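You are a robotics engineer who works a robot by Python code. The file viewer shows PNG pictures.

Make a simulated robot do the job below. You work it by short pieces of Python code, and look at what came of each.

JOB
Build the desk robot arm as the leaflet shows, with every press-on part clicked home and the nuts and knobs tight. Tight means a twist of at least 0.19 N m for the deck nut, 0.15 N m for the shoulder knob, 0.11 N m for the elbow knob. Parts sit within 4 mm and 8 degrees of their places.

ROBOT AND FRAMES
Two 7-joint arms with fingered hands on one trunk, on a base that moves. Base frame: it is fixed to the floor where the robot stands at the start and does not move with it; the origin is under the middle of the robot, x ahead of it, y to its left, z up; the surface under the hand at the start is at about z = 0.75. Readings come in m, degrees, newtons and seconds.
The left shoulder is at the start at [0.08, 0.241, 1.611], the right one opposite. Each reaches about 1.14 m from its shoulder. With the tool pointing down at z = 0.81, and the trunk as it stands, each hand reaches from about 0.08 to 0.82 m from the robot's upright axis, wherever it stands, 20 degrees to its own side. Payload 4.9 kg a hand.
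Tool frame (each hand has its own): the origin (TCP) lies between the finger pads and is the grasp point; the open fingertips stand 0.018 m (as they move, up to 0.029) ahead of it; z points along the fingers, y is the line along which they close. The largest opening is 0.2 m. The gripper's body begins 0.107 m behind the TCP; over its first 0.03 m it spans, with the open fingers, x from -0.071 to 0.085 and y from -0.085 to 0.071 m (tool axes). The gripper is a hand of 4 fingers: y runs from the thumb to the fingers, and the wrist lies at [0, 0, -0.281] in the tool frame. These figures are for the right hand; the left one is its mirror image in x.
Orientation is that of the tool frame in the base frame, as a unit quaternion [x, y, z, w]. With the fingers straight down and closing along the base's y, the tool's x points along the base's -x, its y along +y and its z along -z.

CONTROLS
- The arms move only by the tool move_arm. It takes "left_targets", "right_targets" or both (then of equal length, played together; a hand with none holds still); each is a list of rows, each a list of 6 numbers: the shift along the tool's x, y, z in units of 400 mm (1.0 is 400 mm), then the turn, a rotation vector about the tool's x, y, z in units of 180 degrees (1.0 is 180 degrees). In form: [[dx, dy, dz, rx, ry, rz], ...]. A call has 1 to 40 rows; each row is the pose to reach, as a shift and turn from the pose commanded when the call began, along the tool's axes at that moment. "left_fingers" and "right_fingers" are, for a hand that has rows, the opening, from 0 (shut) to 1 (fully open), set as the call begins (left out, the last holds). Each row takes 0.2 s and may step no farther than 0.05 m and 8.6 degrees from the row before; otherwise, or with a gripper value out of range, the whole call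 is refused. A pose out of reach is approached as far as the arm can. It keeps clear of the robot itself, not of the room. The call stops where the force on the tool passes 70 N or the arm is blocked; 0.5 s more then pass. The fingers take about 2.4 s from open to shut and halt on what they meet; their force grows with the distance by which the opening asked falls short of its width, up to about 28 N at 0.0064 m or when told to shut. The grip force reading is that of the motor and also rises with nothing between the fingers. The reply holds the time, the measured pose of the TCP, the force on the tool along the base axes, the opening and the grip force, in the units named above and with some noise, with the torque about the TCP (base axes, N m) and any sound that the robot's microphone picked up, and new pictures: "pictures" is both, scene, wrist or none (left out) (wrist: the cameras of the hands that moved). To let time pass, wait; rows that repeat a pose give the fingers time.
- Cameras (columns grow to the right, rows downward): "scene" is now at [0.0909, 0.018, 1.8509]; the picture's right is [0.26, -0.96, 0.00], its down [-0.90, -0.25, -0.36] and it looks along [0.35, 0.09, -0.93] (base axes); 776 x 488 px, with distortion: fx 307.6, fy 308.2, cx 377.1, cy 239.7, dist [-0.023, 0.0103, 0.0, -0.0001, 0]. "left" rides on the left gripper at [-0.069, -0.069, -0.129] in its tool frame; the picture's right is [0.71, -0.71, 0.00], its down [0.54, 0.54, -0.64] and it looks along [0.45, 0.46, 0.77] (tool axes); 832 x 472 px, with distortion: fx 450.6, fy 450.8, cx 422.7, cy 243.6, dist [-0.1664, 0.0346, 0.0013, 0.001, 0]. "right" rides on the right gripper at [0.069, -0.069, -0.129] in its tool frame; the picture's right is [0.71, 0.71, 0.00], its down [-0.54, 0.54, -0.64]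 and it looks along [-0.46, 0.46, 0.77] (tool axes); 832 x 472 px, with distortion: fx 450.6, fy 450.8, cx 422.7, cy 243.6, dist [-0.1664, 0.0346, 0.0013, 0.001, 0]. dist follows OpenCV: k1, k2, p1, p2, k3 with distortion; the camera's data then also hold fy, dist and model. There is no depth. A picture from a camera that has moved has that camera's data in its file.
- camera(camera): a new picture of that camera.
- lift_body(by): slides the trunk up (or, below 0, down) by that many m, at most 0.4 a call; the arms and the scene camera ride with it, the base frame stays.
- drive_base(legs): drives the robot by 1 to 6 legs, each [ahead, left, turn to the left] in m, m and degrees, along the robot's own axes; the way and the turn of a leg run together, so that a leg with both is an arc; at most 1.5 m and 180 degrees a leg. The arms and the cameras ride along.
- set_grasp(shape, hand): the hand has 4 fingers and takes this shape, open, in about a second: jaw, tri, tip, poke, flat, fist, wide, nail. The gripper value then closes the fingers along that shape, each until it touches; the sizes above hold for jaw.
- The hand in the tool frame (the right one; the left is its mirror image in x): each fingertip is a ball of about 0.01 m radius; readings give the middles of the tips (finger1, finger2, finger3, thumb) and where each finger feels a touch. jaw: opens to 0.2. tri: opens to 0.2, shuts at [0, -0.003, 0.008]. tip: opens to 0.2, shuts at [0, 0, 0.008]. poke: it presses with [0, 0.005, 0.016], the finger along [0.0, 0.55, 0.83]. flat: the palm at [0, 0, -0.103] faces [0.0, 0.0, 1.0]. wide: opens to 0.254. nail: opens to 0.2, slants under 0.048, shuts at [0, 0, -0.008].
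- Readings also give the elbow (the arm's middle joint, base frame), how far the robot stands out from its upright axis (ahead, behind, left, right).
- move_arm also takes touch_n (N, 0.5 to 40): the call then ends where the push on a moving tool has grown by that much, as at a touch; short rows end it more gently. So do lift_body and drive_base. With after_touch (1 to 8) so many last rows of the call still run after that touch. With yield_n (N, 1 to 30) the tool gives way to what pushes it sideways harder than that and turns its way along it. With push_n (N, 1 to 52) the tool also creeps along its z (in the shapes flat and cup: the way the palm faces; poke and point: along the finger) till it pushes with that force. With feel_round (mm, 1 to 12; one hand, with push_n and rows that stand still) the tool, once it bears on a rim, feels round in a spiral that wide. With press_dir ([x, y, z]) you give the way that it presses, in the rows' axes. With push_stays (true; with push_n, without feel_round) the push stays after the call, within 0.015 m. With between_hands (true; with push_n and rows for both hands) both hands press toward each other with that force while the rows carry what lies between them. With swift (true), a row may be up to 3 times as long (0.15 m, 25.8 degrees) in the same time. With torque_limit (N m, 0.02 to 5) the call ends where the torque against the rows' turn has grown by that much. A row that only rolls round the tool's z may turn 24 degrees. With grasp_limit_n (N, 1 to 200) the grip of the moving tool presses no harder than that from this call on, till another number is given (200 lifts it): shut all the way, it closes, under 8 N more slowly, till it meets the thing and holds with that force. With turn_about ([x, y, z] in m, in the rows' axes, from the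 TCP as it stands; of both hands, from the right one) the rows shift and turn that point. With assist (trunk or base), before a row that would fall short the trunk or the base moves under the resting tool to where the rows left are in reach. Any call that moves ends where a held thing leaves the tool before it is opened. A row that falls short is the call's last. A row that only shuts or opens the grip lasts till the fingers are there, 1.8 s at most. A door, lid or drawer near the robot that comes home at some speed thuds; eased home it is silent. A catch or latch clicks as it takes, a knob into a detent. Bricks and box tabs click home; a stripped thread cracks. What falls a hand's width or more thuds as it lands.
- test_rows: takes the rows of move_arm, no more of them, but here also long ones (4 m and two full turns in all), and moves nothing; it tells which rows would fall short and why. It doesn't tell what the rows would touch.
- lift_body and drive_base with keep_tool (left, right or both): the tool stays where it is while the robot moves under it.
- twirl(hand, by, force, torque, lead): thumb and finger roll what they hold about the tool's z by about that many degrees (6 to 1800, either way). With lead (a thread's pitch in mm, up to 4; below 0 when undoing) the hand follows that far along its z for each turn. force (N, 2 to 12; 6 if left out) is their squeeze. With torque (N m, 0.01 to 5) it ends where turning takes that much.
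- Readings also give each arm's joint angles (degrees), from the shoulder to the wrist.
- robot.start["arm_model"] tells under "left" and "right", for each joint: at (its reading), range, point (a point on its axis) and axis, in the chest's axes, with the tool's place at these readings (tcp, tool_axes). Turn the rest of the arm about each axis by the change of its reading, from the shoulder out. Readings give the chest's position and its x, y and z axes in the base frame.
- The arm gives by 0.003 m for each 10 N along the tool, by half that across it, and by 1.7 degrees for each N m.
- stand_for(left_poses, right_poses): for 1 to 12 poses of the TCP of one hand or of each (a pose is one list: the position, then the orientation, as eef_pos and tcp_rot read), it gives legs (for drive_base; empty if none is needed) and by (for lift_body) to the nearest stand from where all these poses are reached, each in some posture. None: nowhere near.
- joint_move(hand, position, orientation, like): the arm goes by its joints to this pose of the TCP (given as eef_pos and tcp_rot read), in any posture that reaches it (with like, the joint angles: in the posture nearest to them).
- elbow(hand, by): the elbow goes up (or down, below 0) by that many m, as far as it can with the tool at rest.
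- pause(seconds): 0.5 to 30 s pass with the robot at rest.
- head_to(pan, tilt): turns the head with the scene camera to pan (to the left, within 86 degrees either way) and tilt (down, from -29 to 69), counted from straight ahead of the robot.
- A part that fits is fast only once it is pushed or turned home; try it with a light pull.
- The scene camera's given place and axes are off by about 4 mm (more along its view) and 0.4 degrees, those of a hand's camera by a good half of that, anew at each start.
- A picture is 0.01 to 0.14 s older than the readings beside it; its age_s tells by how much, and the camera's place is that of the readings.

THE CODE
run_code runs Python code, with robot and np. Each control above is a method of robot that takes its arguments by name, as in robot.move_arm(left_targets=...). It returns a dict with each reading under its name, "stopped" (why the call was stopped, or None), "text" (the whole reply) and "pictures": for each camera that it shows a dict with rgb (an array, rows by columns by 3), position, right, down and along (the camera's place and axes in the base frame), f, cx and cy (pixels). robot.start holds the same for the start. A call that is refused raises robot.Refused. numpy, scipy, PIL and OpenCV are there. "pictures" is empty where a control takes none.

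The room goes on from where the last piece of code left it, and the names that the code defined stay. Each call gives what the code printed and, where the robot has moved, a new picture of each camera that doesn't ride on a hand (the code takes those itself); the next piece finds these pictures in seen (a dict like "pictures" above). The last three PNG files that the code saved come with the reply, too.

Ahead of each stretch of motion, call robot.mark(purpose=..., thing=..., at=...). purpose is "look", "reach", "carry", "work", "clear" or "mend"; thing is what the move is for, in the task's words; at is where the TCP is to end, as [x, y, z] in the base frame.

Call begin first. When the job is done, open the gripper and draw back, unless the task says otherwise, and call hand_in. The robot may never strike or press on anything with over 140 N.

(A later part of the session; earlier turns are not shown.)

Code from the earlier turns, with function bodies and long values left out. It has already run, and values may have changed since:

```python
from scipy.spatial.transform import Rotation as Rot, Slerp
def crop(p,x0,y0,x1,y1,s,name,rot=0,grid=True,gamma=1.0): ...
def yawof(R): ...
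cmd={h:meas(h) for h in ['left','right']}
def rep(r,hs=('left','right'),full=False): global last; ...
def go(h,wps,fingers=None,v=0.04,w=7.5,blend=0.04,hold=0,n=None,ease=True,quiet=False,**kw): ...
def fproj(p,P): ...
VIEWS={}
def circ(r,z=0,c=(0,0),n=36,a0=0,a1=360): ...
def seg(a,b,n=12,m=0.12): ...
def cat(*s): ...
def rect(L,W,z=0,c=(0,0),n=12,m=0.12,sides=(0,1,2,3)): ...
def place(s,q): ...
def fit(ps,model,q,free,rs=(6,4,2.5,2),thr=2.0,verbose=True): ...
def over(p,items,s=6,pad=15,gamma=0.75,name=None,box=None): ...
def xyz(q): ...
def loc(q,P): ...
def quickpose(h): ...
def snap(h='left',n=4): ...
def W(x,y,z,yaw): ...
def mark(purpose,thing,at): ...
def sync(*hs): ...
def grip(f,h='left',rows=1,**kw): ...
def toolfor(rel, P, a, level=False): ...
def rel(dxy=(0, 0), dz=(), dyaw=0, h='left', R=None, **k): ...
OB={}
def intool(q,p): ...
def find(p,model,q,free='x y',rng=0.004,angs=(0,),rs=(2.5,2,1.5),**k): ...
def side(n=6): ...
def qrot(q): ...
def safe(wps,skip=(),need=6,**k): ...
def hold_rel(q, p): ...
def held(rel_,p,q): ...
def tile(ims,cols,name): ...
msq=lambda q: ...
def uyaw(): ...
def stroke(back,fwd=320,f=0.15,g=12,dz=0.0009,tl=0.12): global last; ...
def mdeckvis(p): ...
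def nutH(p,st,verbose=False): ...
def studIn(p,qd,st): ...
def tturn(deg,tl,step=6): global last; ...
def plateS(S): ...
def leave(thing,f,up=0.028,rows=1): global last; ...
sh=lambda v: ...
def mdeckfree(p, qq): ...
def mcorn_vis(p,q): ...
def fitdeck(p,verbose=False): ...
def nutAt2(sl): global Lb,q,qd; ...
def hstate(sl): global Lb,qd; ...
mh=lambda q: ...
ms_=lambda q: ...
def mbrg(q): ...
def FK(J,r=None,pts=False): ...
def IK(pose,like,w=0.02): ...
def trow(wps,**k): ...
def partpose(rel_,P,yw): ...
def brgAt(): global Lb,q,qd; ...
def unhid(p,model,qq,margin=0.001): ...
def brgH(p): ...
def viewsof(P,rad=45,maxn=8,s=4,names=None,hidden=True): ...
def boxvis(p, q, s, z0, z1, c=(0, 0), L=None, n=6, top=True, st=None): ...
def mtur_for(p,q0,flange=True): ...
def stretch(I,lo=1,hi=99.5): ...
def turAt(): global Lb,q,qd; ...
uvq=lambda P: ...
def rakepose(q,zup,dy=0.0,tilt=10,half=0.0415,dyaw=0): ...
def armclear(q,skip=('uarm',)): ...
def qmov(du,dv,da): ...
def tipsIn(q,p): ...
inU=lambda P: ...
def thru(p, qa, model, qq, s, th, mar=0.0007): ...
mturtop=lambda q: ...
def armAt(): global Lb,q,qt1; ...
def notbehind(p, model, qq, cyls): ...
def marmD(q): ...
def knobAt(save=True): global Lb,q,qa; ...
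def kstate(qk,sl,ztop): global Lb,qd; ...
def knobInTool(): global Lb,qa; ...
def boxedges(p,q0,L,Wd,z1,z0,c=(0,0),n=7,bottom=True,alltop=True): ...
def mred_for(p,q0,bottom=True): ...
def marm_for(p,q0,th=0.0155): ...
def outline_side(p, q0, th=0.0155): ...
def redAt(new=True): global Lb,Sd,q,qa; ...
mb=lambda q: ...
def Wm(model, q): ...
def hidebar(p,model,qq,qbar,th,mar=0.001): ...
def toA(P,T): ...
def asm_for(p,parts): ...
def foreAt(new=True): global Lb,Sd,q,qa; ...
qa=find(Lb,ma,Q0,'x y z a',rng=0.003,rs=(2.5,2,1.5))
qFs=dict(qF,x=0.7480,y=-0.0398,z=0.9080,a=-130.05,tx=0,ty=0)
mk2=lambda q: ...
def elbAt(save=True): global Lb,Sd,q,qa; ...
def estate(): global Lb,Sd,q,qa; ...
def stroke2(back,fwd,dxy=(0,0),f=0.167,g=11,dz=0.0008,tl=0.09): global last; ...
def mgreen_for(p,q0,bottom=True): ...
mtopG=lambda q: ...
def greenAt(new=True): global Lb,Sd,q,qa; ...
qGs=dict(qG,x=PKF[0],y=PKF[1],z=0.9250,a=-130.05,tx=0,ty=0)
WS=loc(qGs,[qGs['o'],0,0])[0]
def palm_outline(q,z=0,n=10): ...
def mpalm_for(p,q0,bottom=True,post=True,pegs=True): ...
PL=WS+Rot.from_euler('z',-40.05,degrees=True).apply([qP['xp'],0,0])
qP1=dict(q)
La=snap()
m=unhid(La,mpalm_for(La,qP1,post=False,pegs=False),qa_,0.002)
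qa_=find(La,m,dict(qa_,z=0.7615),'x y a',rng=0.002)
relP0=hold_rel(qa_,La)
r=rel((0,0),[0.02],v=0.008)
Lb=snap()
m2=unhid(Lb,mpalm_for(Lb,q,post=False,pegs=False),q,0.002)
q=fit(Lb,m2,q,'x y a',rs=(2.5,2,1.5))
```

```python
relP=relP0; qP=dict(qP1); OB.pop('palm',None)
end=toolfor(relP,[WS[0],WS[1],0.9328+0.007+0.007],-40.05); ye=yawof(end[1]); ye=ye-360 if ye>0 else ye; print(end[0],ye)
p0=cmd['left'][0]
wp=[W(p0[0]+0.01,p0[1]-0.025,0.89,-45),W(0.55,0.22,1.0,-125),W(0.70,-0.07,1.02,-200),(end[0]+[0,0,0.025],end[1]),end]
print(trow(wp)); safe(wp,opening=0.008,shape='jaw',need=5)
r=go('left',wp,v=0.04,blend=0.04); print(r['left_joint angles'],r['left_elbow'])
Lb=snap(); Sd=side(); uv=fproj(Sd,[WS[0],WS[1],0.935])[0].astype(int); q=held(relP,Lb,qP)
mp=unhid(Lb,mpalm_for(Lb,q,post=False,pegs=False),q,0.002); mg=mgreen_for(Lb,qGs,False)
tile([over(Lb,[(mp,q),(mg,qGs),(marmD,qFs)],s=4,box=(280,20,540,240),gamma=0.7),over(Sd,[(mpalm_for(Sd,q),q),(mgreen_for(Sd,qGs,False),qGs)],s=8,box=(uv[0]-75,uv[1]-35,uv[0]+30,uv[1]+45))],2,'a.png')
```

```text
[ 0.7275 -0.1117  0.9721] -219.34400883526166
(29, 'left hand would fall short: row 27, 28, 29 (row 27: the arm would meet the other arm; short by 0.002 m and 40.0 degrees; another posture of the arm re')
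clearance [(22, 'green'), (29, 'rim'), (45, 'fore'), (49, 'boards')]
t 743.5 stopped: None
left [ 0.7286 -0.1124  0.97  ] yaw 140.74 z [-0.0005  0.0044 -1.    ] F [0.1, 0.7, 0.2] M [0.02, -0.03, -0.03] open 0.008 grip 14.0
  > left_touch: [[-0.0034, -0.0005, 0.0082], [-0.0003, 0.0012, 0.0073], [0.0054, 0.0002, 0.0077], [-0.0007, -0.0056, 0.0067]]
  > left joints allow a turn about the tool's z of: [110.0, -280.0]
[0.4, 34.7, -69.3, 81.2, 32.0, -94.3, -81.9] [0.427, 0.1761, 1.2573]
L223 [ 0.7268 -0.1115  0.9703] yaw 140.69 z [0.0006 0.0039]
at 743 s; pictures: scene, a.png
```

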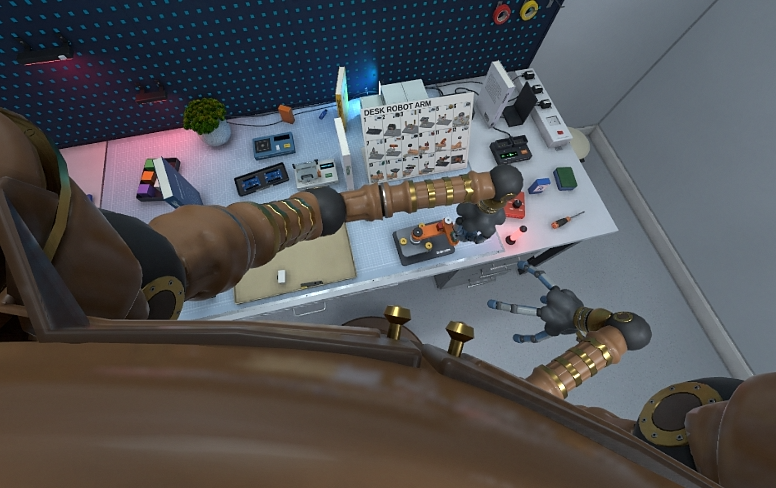

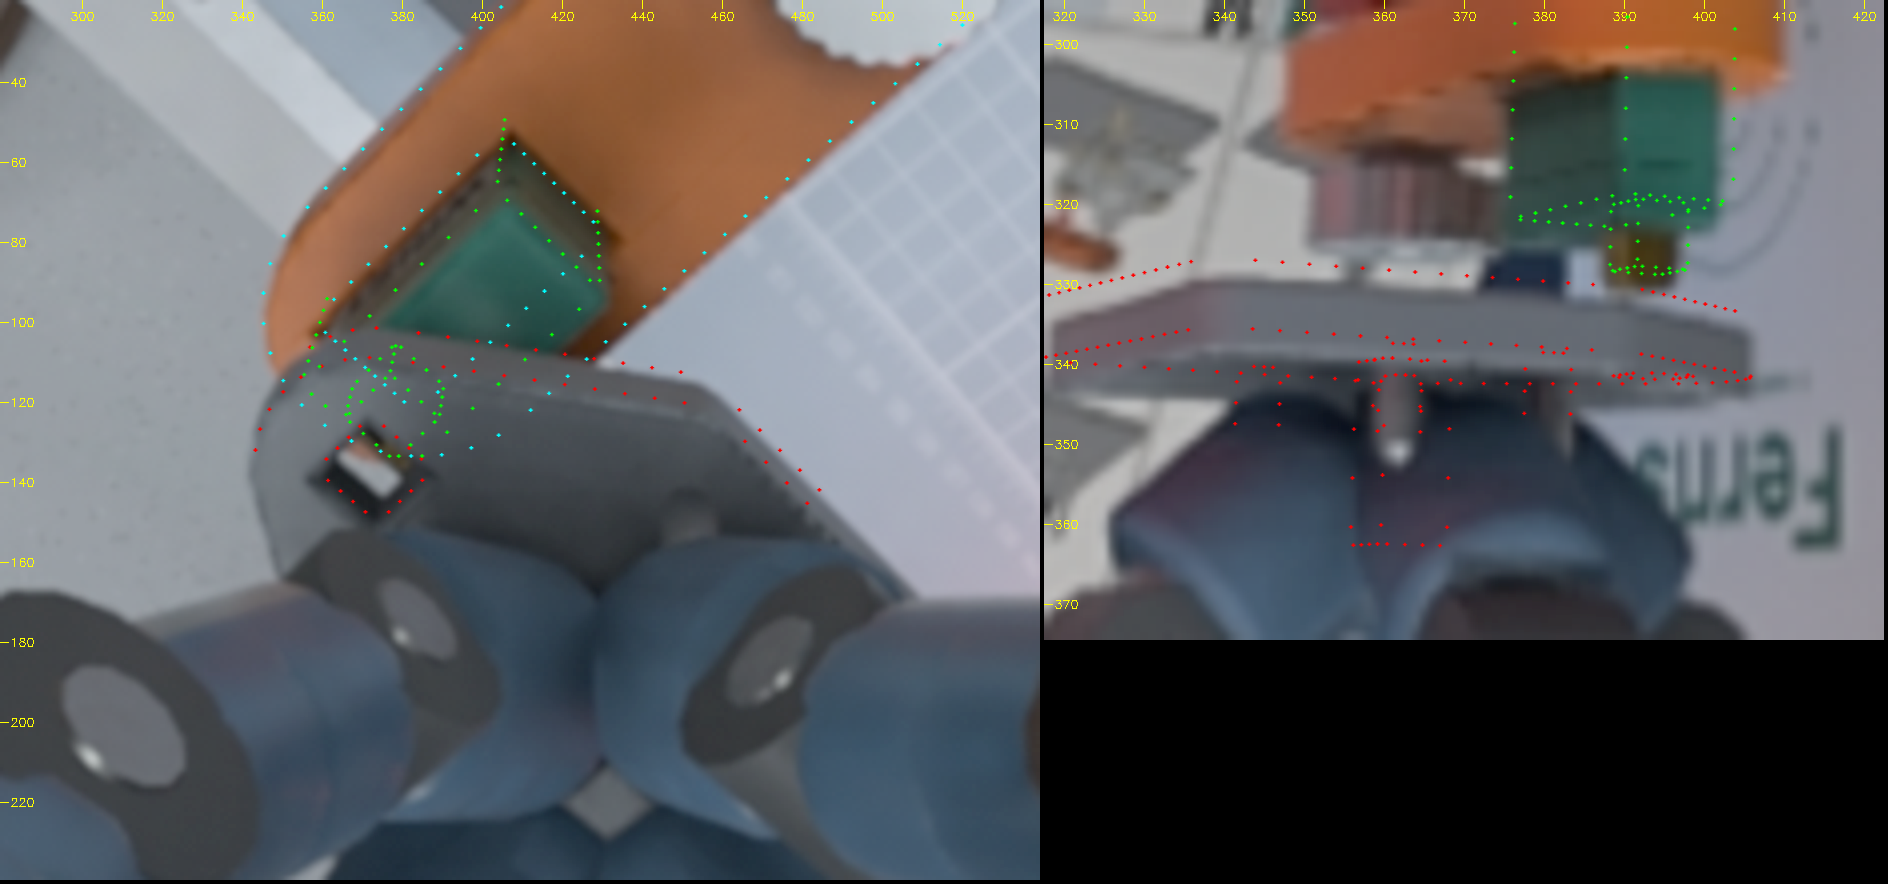

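```python
def hidepalm(p,model,qq,qp,mar=0.001):
    P,T=model(qq); Pw=place((P,T),qq)[0]; Ri=qrot(qp).inv(); c=Ri.apply(p['position']-xyz(qp)); Q=Ri.apply(Pw-xyz(qp)); ok=np.ones(len(P),bool)
    from scipy.spatial import ConvexHull
    O=np.vstack([palm_outline(qp)[0][:,:2],[[qp['xs'],qp['w']],[qp['xs'],-qp['w']],[qp['xe'],qp['w']],[qp['xe'],-qp['w']]]]); E=ConvexHull(O).equations
    for z in (0,-qp['th']/2,-qp['th']):
        k=(z-c[2])/(Q[:,2]-c[2]); X=c+(Q-c)*k[:,None]; ok&=~(((X[:,:2]@E[:,:2].T+E[:,2]).max(1)<mar)&(k<0.995)&(k>0))
    uv=fproj(p,Pw); ok&=(uv[:,0]>4)&(uv[:,0]<828)&(uv[:,1]>4)&(uv[:,1]<468)
    return lambda q_:tuple(x[ok] for x in model(q_))
# forearm + wrist servo as one rigid model in the forearm's frame
def mfs_for(p,q0,zt=0.0178):
    qs=dict(qGs,x=0,y=0,z=0,a=0); qq=dict(qGs,x=loc(q0,[q0['px'],0,0])[0][0],y=loc(q0,[q0['px'],0,0])[0][1],z=q0['z']+zt,a=q0['a'])
    b=boxedges(p,qq,'L','W',lambda q:0,lambda q:-0.016,n=9,bottom=False); Pb,Tb=b(qq)
    def m(q):
        R=q['R'];D=q['D']
        return cat(circ(R,0,(D,0),14,-80,90),seg((0.012,R,0),(D,R,0),18,0.02),seg((0.012,-R,0),(D,-R,0),18,0.02),(Pb+[q['px'],0,q['zt']],Tb))
    return m
qFs['zt']=0.0178
def palmAt(new=True):
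    global Lb,q,qa,Sd,relP
    if new: Lb=snap()
    q=held(relP,Lb,qP); mp=unhid(Lb,mpalm_for(Lb,q,post=False,pegs=False),q,0.002); q=find(Lb,mp,q,'x y a',rng=0.002,verbose=False); print('in tool',intool(q,Lb)*1000,q['a'])
    ma=hidepalm(Lb,unhid(Lb,mfs_for(Lb,qFs),qFs),qFs,q); qa=find(Lb,ma,qFs,'x y z a',rng=0.003)
    sh=loc(qa,[qa['px']+qGs['o'],0,qa['zt']+qGs['hs']])[0]; e=loc(q,[0,0,-q['th']])[0]-sh; print('hand: hole foot from shaft top',e*1000,'angle',(q['a']-qa['a']-90+180)%360-180)
    Sd=side(); hid=Sd|{'hand':'left','pos0':Lb['pos0'],'R0':Lb['R0'],'r':Lb['r']}
    ms=unhid(hid,mpalm_for(Sd,q,post=False,pegs=False),q,0.001); P_,T_=ms(q); k_=(np.hypot(P_[:,0],P_[:,1])>0.008); ms2=lambda q_:tuple(x[k_] for x in ms(q_))
    qp_=find(Sd,ms2,dict(q,z=q['z']+0.002),'x z tx ty',rng=0.001,verbose=False); print('side tilt',qp_['tx'],qp_['ty'])
    mg=hidepalm(Sd,boxedges(Sd,qGs,'L','W',lambda q:0,lambda q:-0.015,n=7,bottom=False),qGs,qp_); qg_=find(Sd,mg,dict(qGs,z=0.927),'x z',rng=0.001,verbose=False)
    es=loc(qp_,[0,0,-q['th']])[0]-loc(qg_,[qGs['o'],0,qGs['hs']])[0]; print('side:',es*1000)
    dh=xyz(q)-Lb['position']; ds=xyz(q)-Sd['position']; A=np.zeros((3,3)); b=np.zeros(3)
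    for d_,e_,w in ((dh,e,0.15),(ds,es,0.0)):
        d_=d_/np.linalg.norm(d_); M=np.eye(3)-(1-w)*np.outer(d_,d_); A+=M; b+=M@e_
    ej=np.linalg.solve(A,b); print('joint',ej*1000)
    uv=fproj(Sd,[WS[0],WS[1],0.935])[0].astype(int)
    tile([over(Lb,[(mp,q),(ma,qa)],s=5,box=(320,10,520,190),gamma=0.65),over(Sd,[(ms2,qp_),(mg,qg_)],s=8,box=(uv[0]-80,uv[1]-35,uv[0]+30,uv[1]+45))],2,'a.png'); return ej
ej=palmAt(False)
```

```text
in tool [-30.2624  -1.9741  25.3052] -39.56396564465219
{'x': 0.74919, 'y': -0.04038, 'z': 0.90737, 'a': -129.98, 'R': 0.01697, 'D': 0.06533, 's': 0.01119, 'pl': 0.03016, 'pw': 0.01584, 'px': 0.05848, 'tx': 0, 'ty': 0, 'zt': 0.0178} n 49 / 69 med 0.14 in 0.76
hand: hole foot from shaft top [-2.1684  0.2434  5.1207] angle 0.4145907046689956
side tilt 1.028949711691772 -1.1671530238194574
side: [-1.6073  1.3461  3.692 ]
joint [-2.0855 -0.2702  4.0203]
at 743 s; pictures: a.png
```

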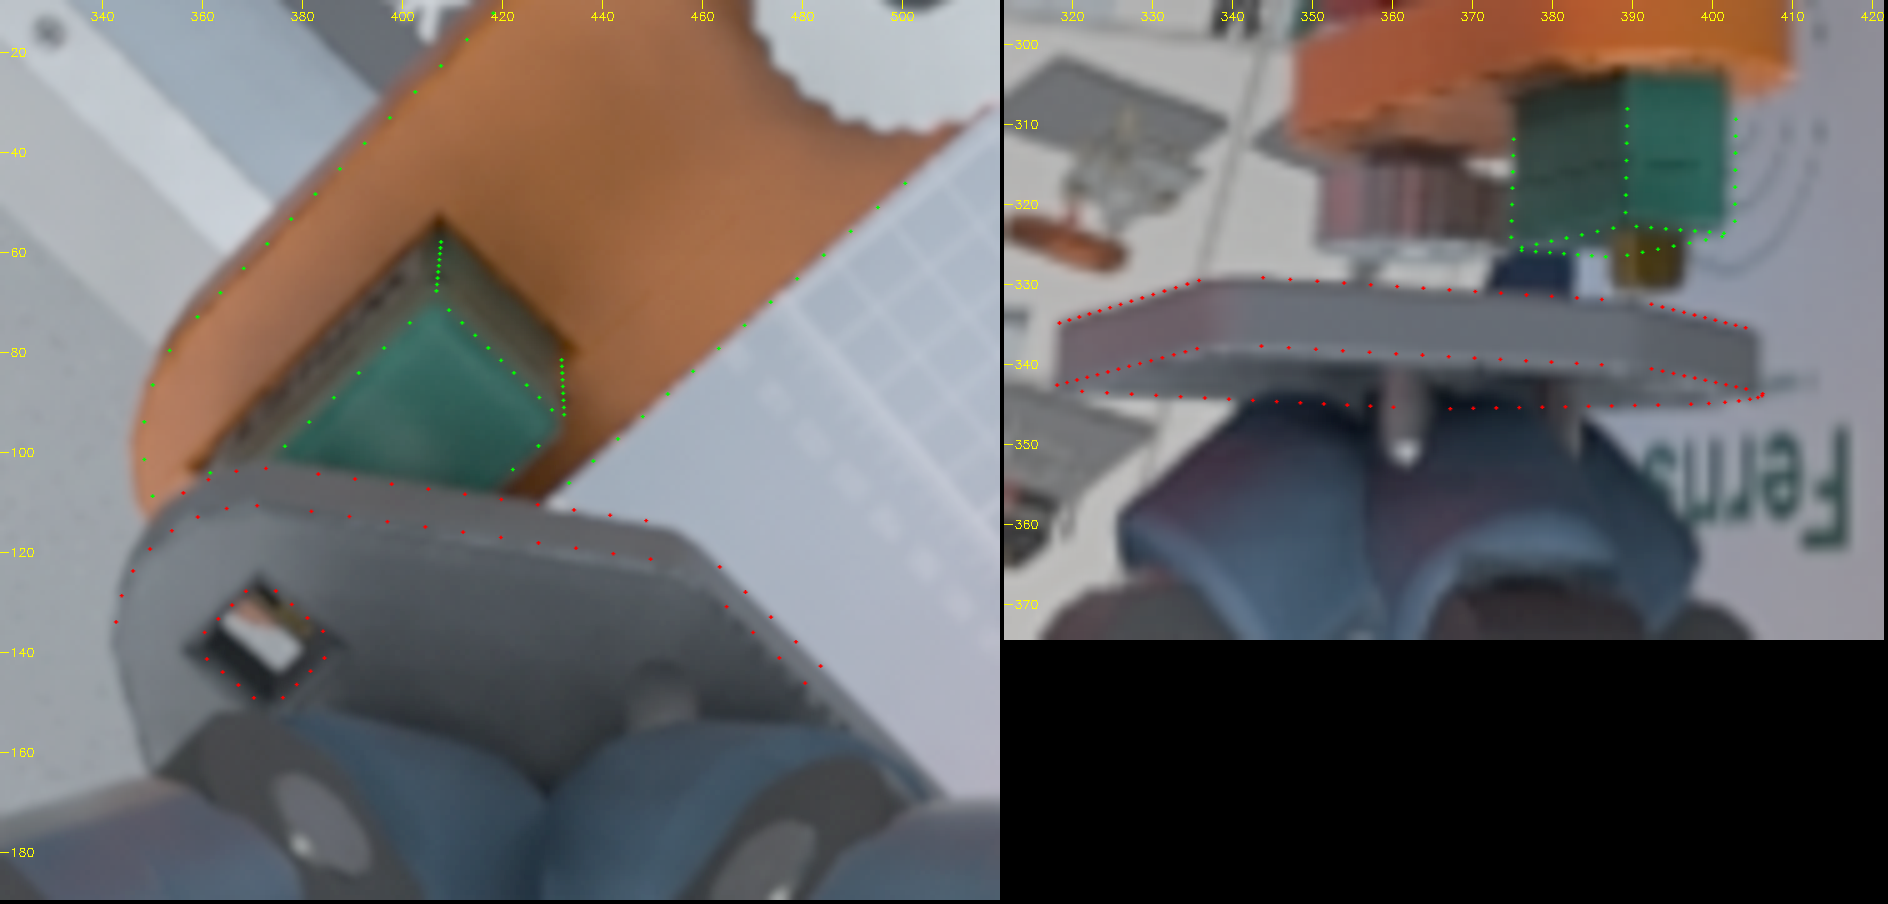

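```python
relP=hold_rel(q,Lb); p0,R0_=cmd['left']; Rn=Rot.from_euler('z',-0.4,degrees=True)*R0_; ds=(Rn.apply(relP[0])-R0_.apply(relP[0]))[:2]
r=rel(np.array([0.0021,0.0003])-ds,[-0.002],R=Rn,v=0.002); ej=palmAt()
```

```text
t 744.5 stopped: None
left [ 0.7295 -0.1107  0.9676] yaw 140.23 z [ 0.0008  0.0082 -1.    ] F [0.0, -0.3, -0.8] M [0.02, 0.0, -0.03] open 0.0078 grip 14.2
  > left_touch: [[-0.0029, -0.0003, 0.0073], [0.0, 0.0026, 0.0073], [0.0041, -0.0004, 0.0067], [-0.0002, -0.0062, 0.0069]]
  > left joints allow a turn about the tool's z of: [110.0, -280.0]
L224 [ 0.7288 -0.1108  0.9668] yaw 140.20 z [-0.0017  0.0074]
in tool [-30.5822  -2.1417  25.3079] -40.6660284848768
{'x': 0.74875, 'y': -0.03673, 'z': 0.91413, 'a': -129.95, 'R': 0.01697, 'D': 0.06533, 's': 0.01119, 'pl': 0.03016, 'pw': 0.01584, 'px': 0.05848, 'tx': 0, 'ty': 0, 'zt': 0.0178} n 54 / 65 med 0.11 in 0.81
hand: hole foot from shaft top [ 0.2801 -2.0741 -5.0679] angle -0.7142823760671035
side tilt -1.3407750992795087 -2.5538338850474207
side: [ 5.464   2.341  -0.3207]
joint [ 2.678  -0.6592 -0.8017]
at 745 s; pictures: scene, a.png
```

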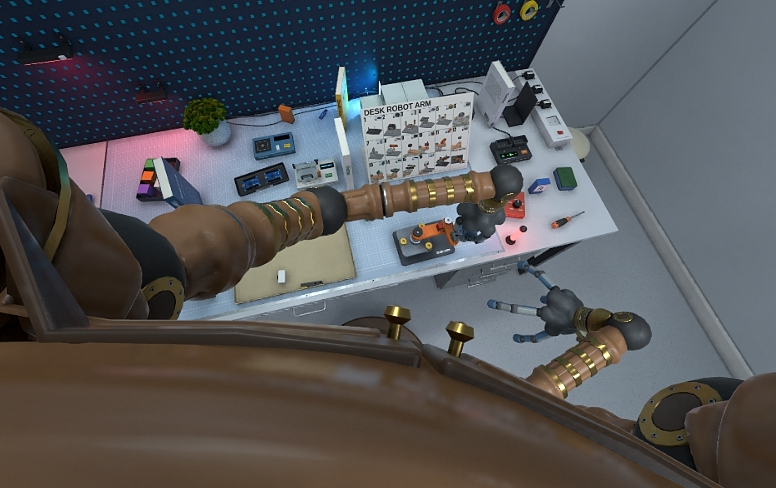

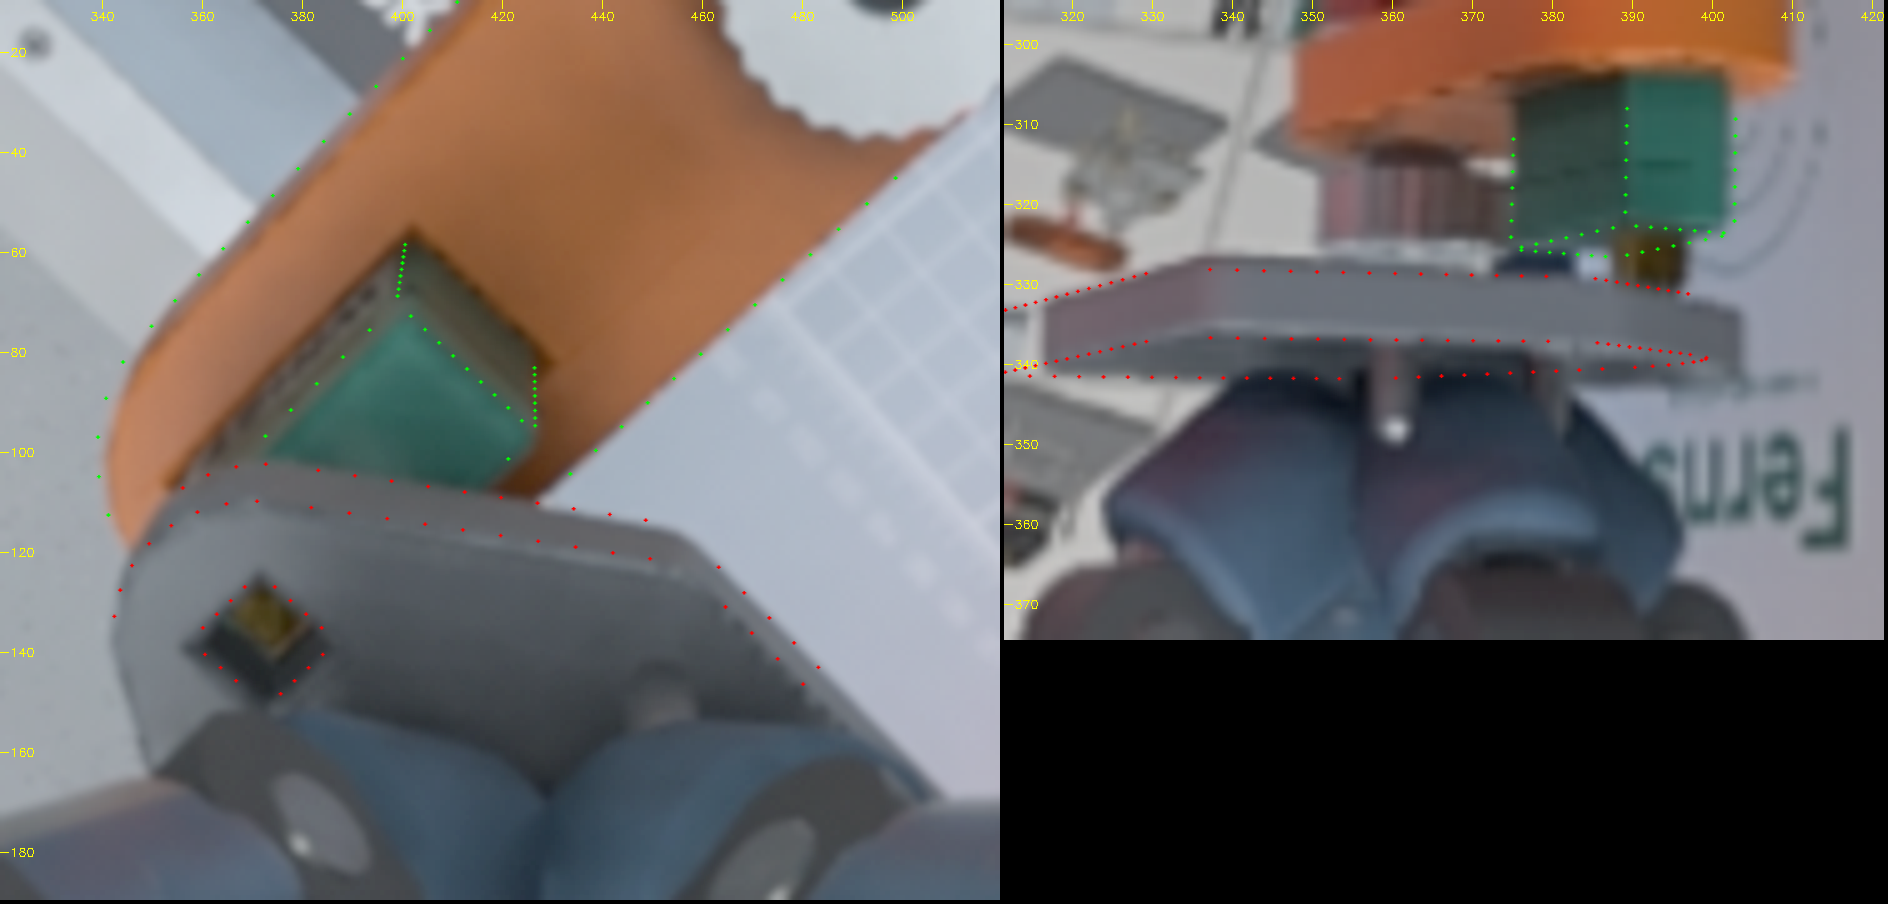

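```python
Lb=snap(n=10); q=held(relP,Lb,qP); mp=unhid(Lb,mpalm_for(Lb,q,post=False,pegs=False),q,0.002); q=fit(Lb,mp,q,'x y',rs=(1.5,1.2),verbose=False); print(intool(q,Lb)*1000,q['a'])
q0=dict(qFs,x=0.7492,y=-0.0404,z=0.9074,a=-130.0); ma=hidepalm(Lb,unhid(Lb,mfs_for(Lb,q0),q0),q0,q); qa=fit(Lb,ma,q0,'x y',rs=(2.5,2,1.5))
sh=loc(qa,[qa['px']+qGs['o'],0,qa['zt']+qGs['hs']])[0]; e=loc(q,[0,0,-q['th']])[0]-sh; print(e*1000)
hid=Sd|{'hand':'left','pos0':Lb['pos0'],'R0':Lb['R0'],'r':Lb['r']}
ms=unhid(hid,mpalm_for(Sd,q,post=False,pegs=False),q,0.001); P_,T_=ms(q); k_=(np.hypot(P_[:,0],P_[:,1])>0.008); ms2=lambda q_:tuple(x[k_] for x in ms(q_))
qp_=fit(Sd,ms2,dict(q,z=q['z']+0.0022,tx=1,ty=-1),'x z tx ty',rs=(2,1.5))
mg=hidepalm(Sd,boxedges(Sd,qGs,'L','W',lambda q:0,lambda q:-0.015,n=7,bottom=False),qGs,qp_); qg_=find(Sd,mg,dict(qGs,z=0.927),'x z',rng=0.001,verbose=False)
print('side',(loc(qp_,[0,0,-q['th']])[0]-loc(qg_,[qGs['o'],0,qGs['hs']])[0])*1000)
qsh=dict(x=sh[0],y=sh[1],z=sh[2],a=-130.05,s=0.0055)
uv=fproj(Sd,[WS[0],WS[1],0.935])[0].astype(int)
tile([over(Lb,[(lambda q_:cat(rect(q_['s'],q_['s'],0,(0,0),6,0.05),rect(q_['s'],q_['s'],-q_['th'],(0,0),6,0.05)),q),(msq,qsh)],s=18,box=(350,112,395,157),gamma=0.45),over(Sd,[(ms2,qp_),(mg,qg_)],s=8,box=(uv[0]-80,uv[1]-35,uv[0]+30,uv[1]+45))],2,'a.png')
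```

```text
L225 [ 0.7288 -0.1108  0.9668] yaw 140.20 z [-0.0017  0.0074]
[-30.5236  -1.9263  25.3066] -40.055606921665444
{'x': 0.74914, 'y': -0.03956, 'z': 0.9074, 'a': -130.0, 'R': 0.01697, 'D': 0.06533, 's': 0.01119, 'pl': 0.03016, 'pw': 0.01584, 'px': 0.05848, 'tx': 0, 'ty': 0, 'zt': 0.0178} n 42 / 66 med 0.22 in 0.90
[-0.1619  0.5199  1.6585]
{'x': 0.70643, 'y': -0.0896, 'z': 0.94456, 'a': np.float64(-40.06), 'R': 0.01137, 'xs': 0.01751, 'w': 0.02691, 'xe': 0.0665, 'th': 0.007, 's': 0.00795, 'sp': 0.00801, 'hq': 0.0203, 'xp': 0.03205, 'p1': 0.02354, 'pd': 0.018, 'py': 0.01899, 'pr': 0.0025, 'tx': 1.22, 'ty': -1.89} n 93 / 108 med 0.46 in 0.73
side [0.5272 1.4505 1.2327]
at 745 s; pictures: a.png
```

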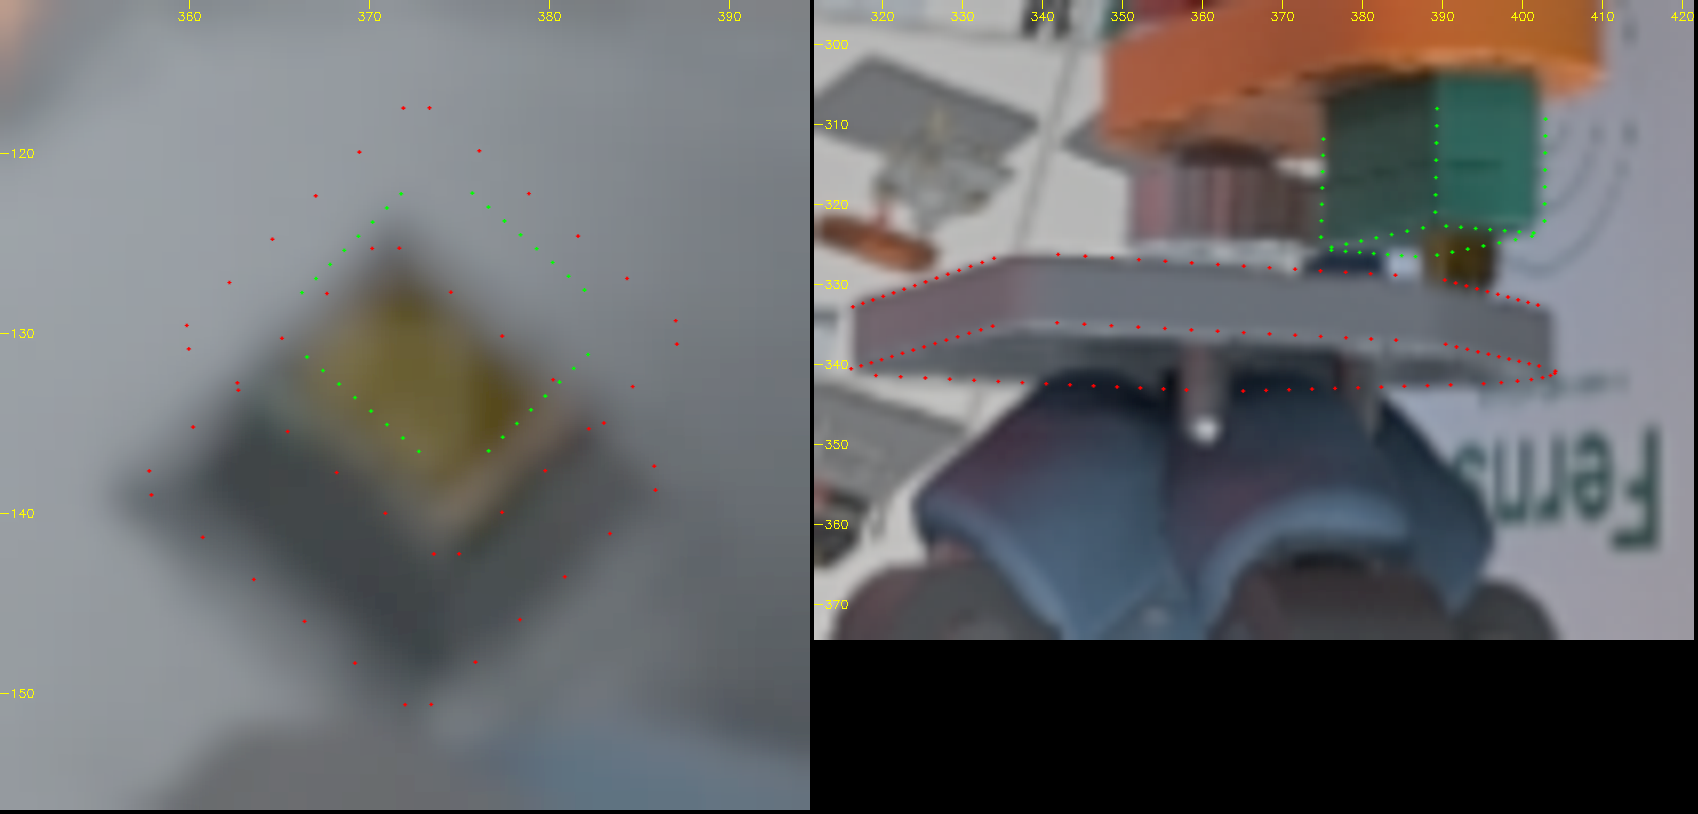

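```python
p0=quickpose('left')[0]; mark('carry','palm plate',p0+[0,0,-0.009])
r=rel((-0.0001,-0.0003),[-0.0003,-0.0105],v=0.0015,blend=0.0005,touch_n=2.5); print((quickpose('left')[0]-p0)*1000)
def palmLook():
    global Lb,Sd
    Lb=snap(); Sd=side(); uv=fproj(Sd,[WS[0],WS[1],0.935])[0].astype(int); q=held(relP,Lb,qP); mp=unhid(Lb,mpalm_for(Lb,q,post=False,pegs=False),q,0.002)
    tile([over(Lb,[(mp,q)],s=5,box=(320,50,520,240),gamma=0.6),crop(Sd,uv[0]-80,uv[1]-35,uv[0]+30,uv[1]+45,8,None,rot=180,gamma=0.7)],2,'a.png')
palmLook()
```

```text
t 746.5 stopped: stopped in row 7 (left hand): the force on the tool changed by as much as was asked; the commanded pose now lies on the row's line, as far along as the tool got
left [ 0.7294 -0.1123  0.9624] yaw 140.23 z [ 0.0008  0.0082 -1.    ] F [0.3, -1.9, 0.9] M [0.02, 0.04, -0.03] open 0.0077 grip 13.9
  > left_touch: [[-0.003, 0.0006, 0.0086], [-0.0001, 0.0027, 0.007], [0.0052, -0.0004, 0.0069], [0.0, -0.0046, 0.0072]]
  > left joints allow a turn about the tool's z of: [110.0, -280.0]
  > stopped in row 7 (left hand): the force on the tool changed by as much as was asked; the commanded pose now lies on the row's line, as far along as the tool got
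[ 0.2434 -1.2652 -3.9257]
L226 [ 0.7291 -0.1121  0.9628] yaw 140.18 z [-0.0011  0.0046]
at 747 s; pictures: scene, a.png
```

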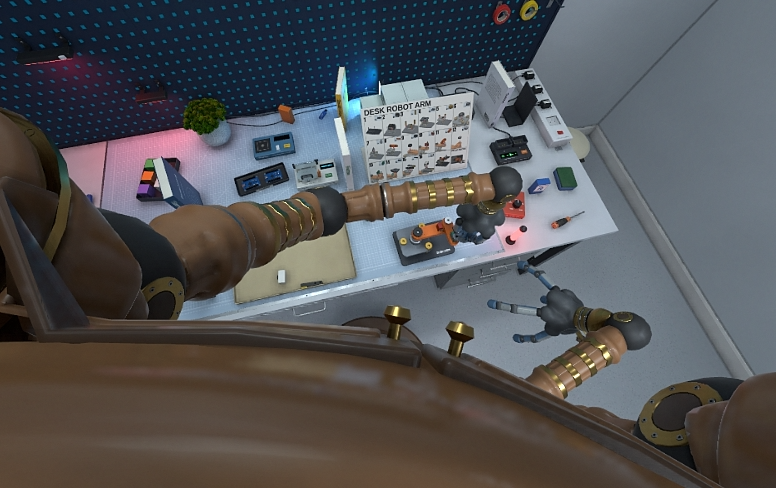

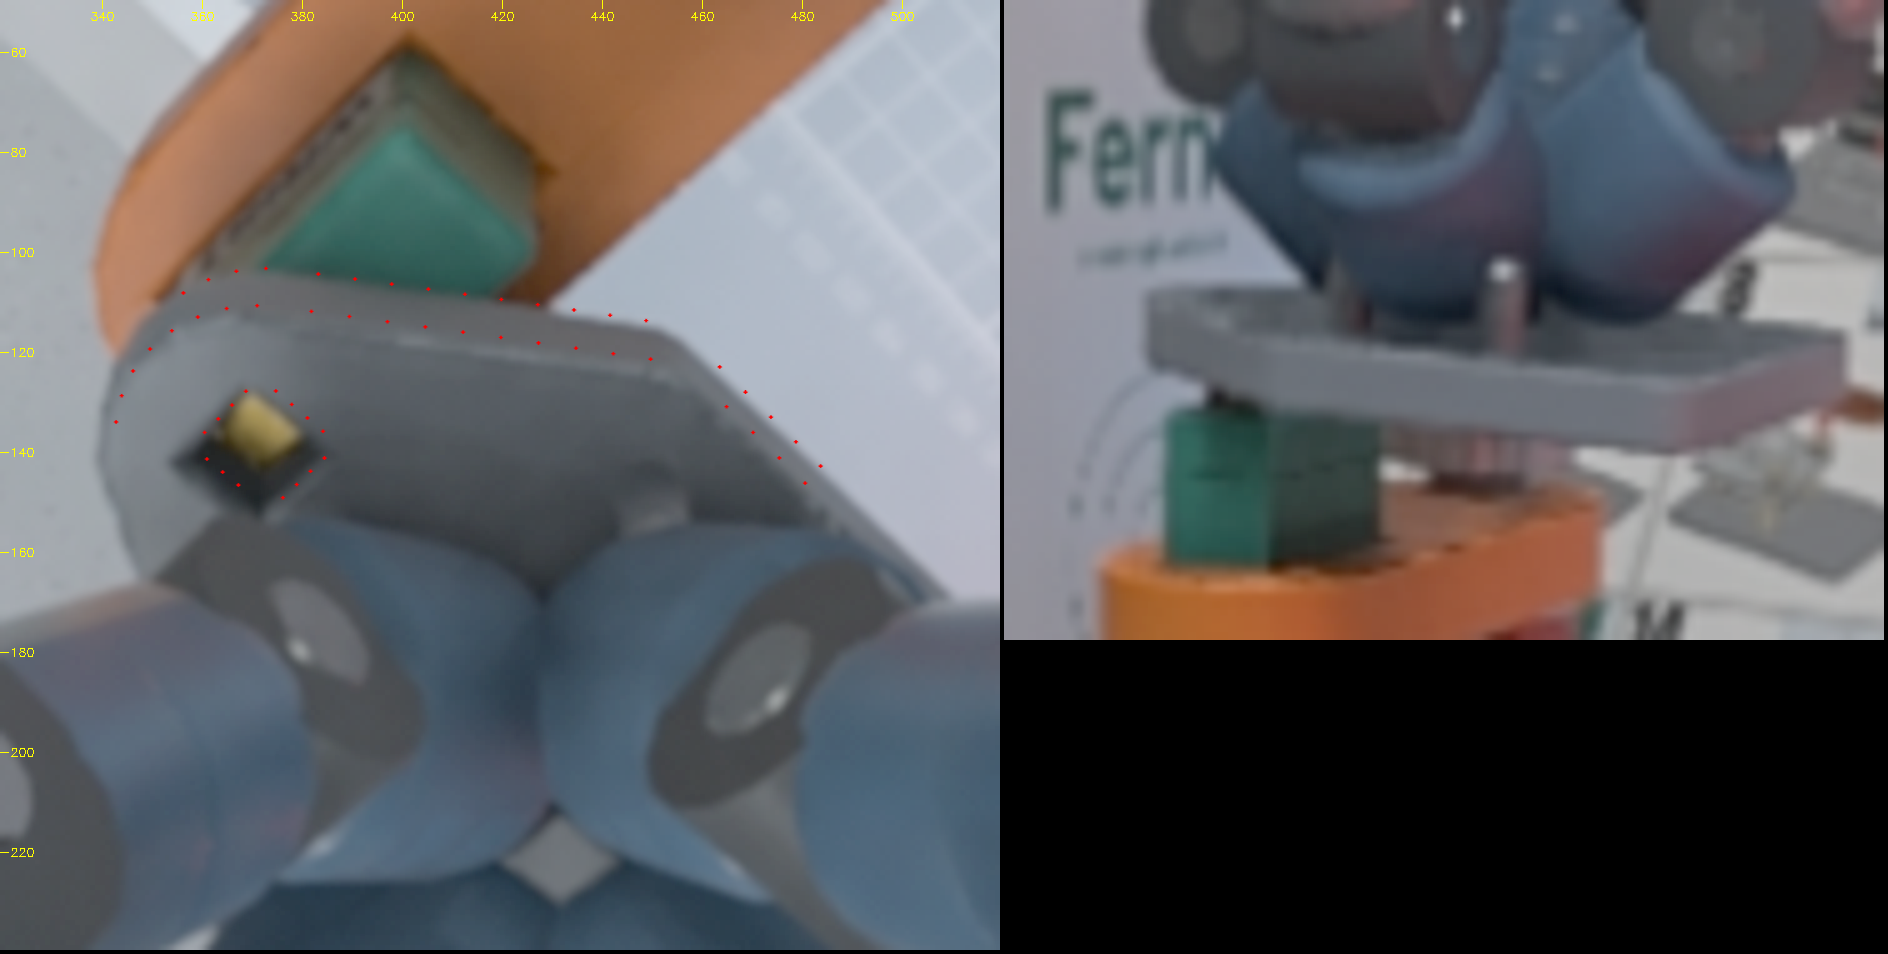

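```python
r=robot.pause(seconds=0.6); rep(r,['left'])
Lb=snap(n=10); q=held(relP,Lb,qP); mp=unhid(Lb,mpalm_for(Lb,q,post=False,pegs=False),q,0.002); q=find(Lb,mp,q,'x y a',rng=0.002)
tile([crop(VIEWS['L225'],345,112,395,160,16,None,gamma=0.45),crop(Lb,345,112,395,160,16,None,gamma=0.45)],2,'a.png')
q0=dict(qFs,x=0.7492,y=-0.0404,z=0.9074,a=-130.0); ma=hidepalm(Lb,unhid(Lb,mfs_for(Lb,q0),q0),q0,q); qa=fit(Lb,ma,q0,'x y',rs=(2.5,2,1.5))
sh=loc(qa,[qa['px']+qGs['o'],0,qa['zt']+qGs['hs']])[0]; print('free hole foot from shaft top',(loc(held(relP,Lb,qP),[0,0,-0.007])[0]-sh)*1000)
Sd=side(12); hid=Sd|{'hand':'left','pos0':Lb['pos0'],'R0':Lb['R0'],'r':Lb['r']}
ms=unhid(hid,mpalm_for(Sd,q,post=False,pegs=False),q,0.001); P_,T_=ms(q); k_=(np.hypot(P_[:,0],P_[:,1])>0.008); ms2=lambda q_:tuple(x[k_] for x in ms(q_))
qp_=fit(Sd,ms2,dict(q,z=q['z']+0.0035,tx=2,ty=0),'x z tx ty',rs=(3,2,1.5)); print('side',(loc(qp_,[0,0,-q['th']])[0]-loc(qg_,[qGs['o'],0,qGs['hs']])[0])*1000)
uv=fproj(Sd,[WS[0],WS[1],0.935])[0].astype(int); over(Sd,[(ms2,qp_)],s=12,box=(uv[0]-85,uv[1]-25,uv[0]+25,uv[1]+30),name='b.png')
```

```text
t 747.1 stopped: None
left [ 0.7293 -0.1123  0.9624] yaw 140.23 z [ 0.0008  0.0082 -1.    ] F [1.7, -0.9, 2.6] M [0.01, 0.02, 0.02] open 0.0067 grip 14.2
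  > left_mean force: [1.06, -1.37, 1.31]
  > left_touch: [[-0.0025, 0.0009, 0.0077], [-0.0007, 0.0021, 0.0077], [0.0052, 0.0001, 0.0074], [-0.0002, -0.0054, 0.0071]]
  > right_mean force: [0.06, -0.03, -0.34]
L227 [ 0.7291 -0.1122  0.9629] yaw 140.18 z [-0.001   0.0047]
{'x': 0.70611, 'y': -0.09194, 'z': np.float64(0.93775), 'a': -38.59, 'R': 0.01137, 'xs': 0.01751, 'w': 0.02691, 'xe': 0.0665, 'th': 0.007, 's': 0.00795, 'sp': 0.00801, 'hq': 0.0203, 'xp': 0.03205, 'p1': 0.02354, 'pd': 0.018, 'py': 0.01899, 'pr': 0.0025, 'tx': np.float64(-0.02), 'ty': np.float64(0.12)} n 48 / 57 med 0.33 in 0.83
{'x': 0.74926, 'y': -0.04092, 'z': 0.9074, 'a': -130.0, 'R': 0.01697, 'D': 0.06533, 's': 0.01119, 'pl': 0.03016, 'pw': 0.01584, 'px': 0.05848, 'tx': 0, 'ty': 0, 'zt': 0.0178} n 47 / 65 med 0.21 in 0.77
free hole foot from shaft top [ 0.2213  0.3118 -2.2482]
{'x': 0.704, 'y': -0.09194, 'z': 0.94093, 'a': -38.59, 'R': 0.01137, 'xs': 0.01751, 'w': 0.02691, 'xe': 0.0665, 'th': 0.007, 's': 0.00795, 'sp': 0.00801, 'hq': 0.0203, 'xp': 0.03205, 'p1': 0.02354, 'pd': 0.018, 'py': 0.01899, 'pr': 0.0025, 'tx': 1.5, 'ty': 1.05} n 95 / 108 med 0.34 in 0.77
side [-2.2592 -0.8478 -2.3981]
at 747 s; pictures: scene, a.png, b.png
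```

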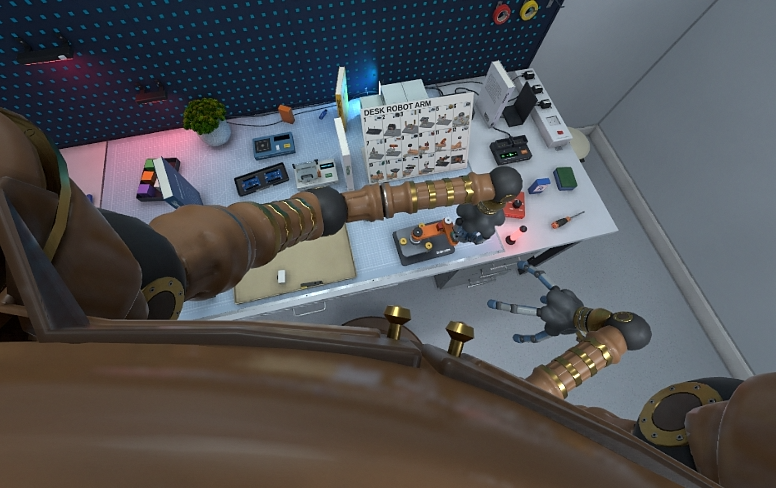

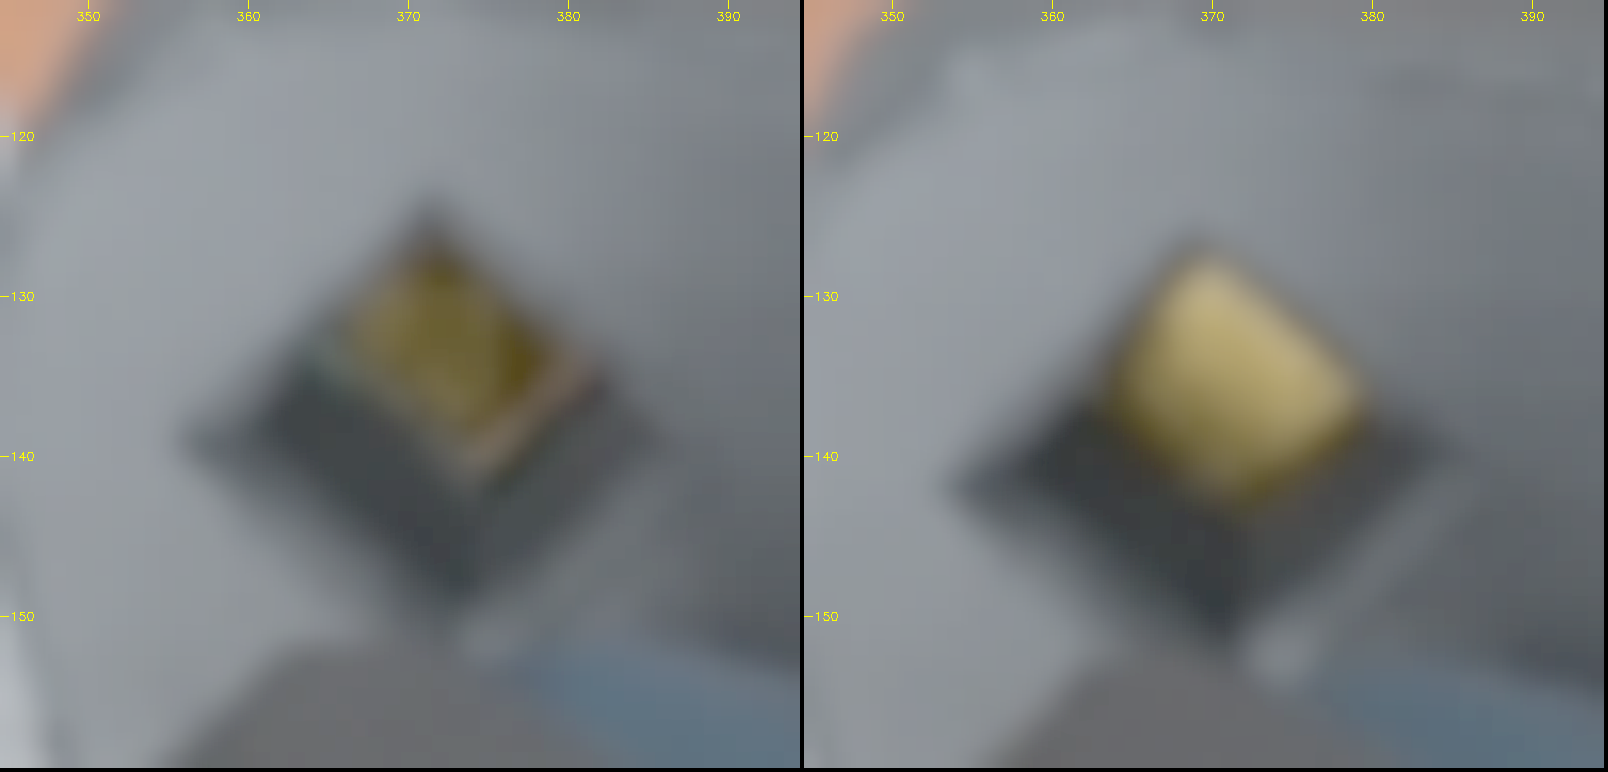

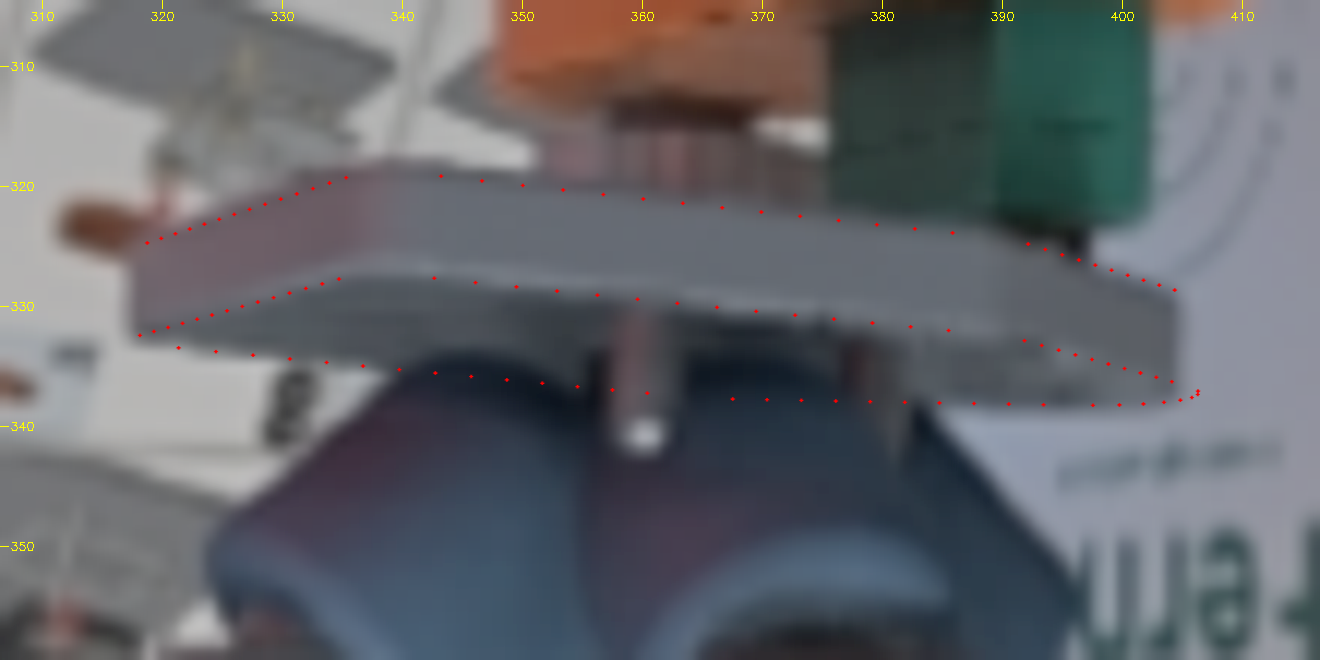

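```python
p0=quickpose('left')[0]; c,Rc=cmd['left']; d=np.array([0.00072,-0.00075,0])
r=go('left',[(c+d,Rc),(c+d+[0,0,-0.0035],Rc)],v=0.001,blend=0.0002,ease=False,hold=2,touch_n=3.5); print((quickpose('left')[0]-p0)*1000); palmLook()
```

```text
t 748.7 stopped: None
left [ 0.7297 -0.1131  0.9589] yaw 140.23 z [ 0.0008  0.0082 -1.    ] F [-0.1, 0.5, 1.2] M [0.03, 0.0, 0.02] open 0.0066 grip 14.1
  > left_mean force: [0.35, 0.5, 0.16]
  > left_touch: [[-0.0032, 0.0013, 0.0078], [-0.0002, 0.003, 0.0077], [0.0056, -0.0001, 0.0072], [0.0004, -0.0049, 0.0075]]
  > right_mean force: [-0.21, -0.02, 0.17]
  > left joints allow a turn about the tool's z of: [110.0, -280.0]
[ 1.2782 -1.1646 -3.1573]
L228 [ 0.7304 -0.1133  0.9598] yaw 140.21 z [-0.0025  0.0072]
at 749 s; pictures: scene, a.png
```

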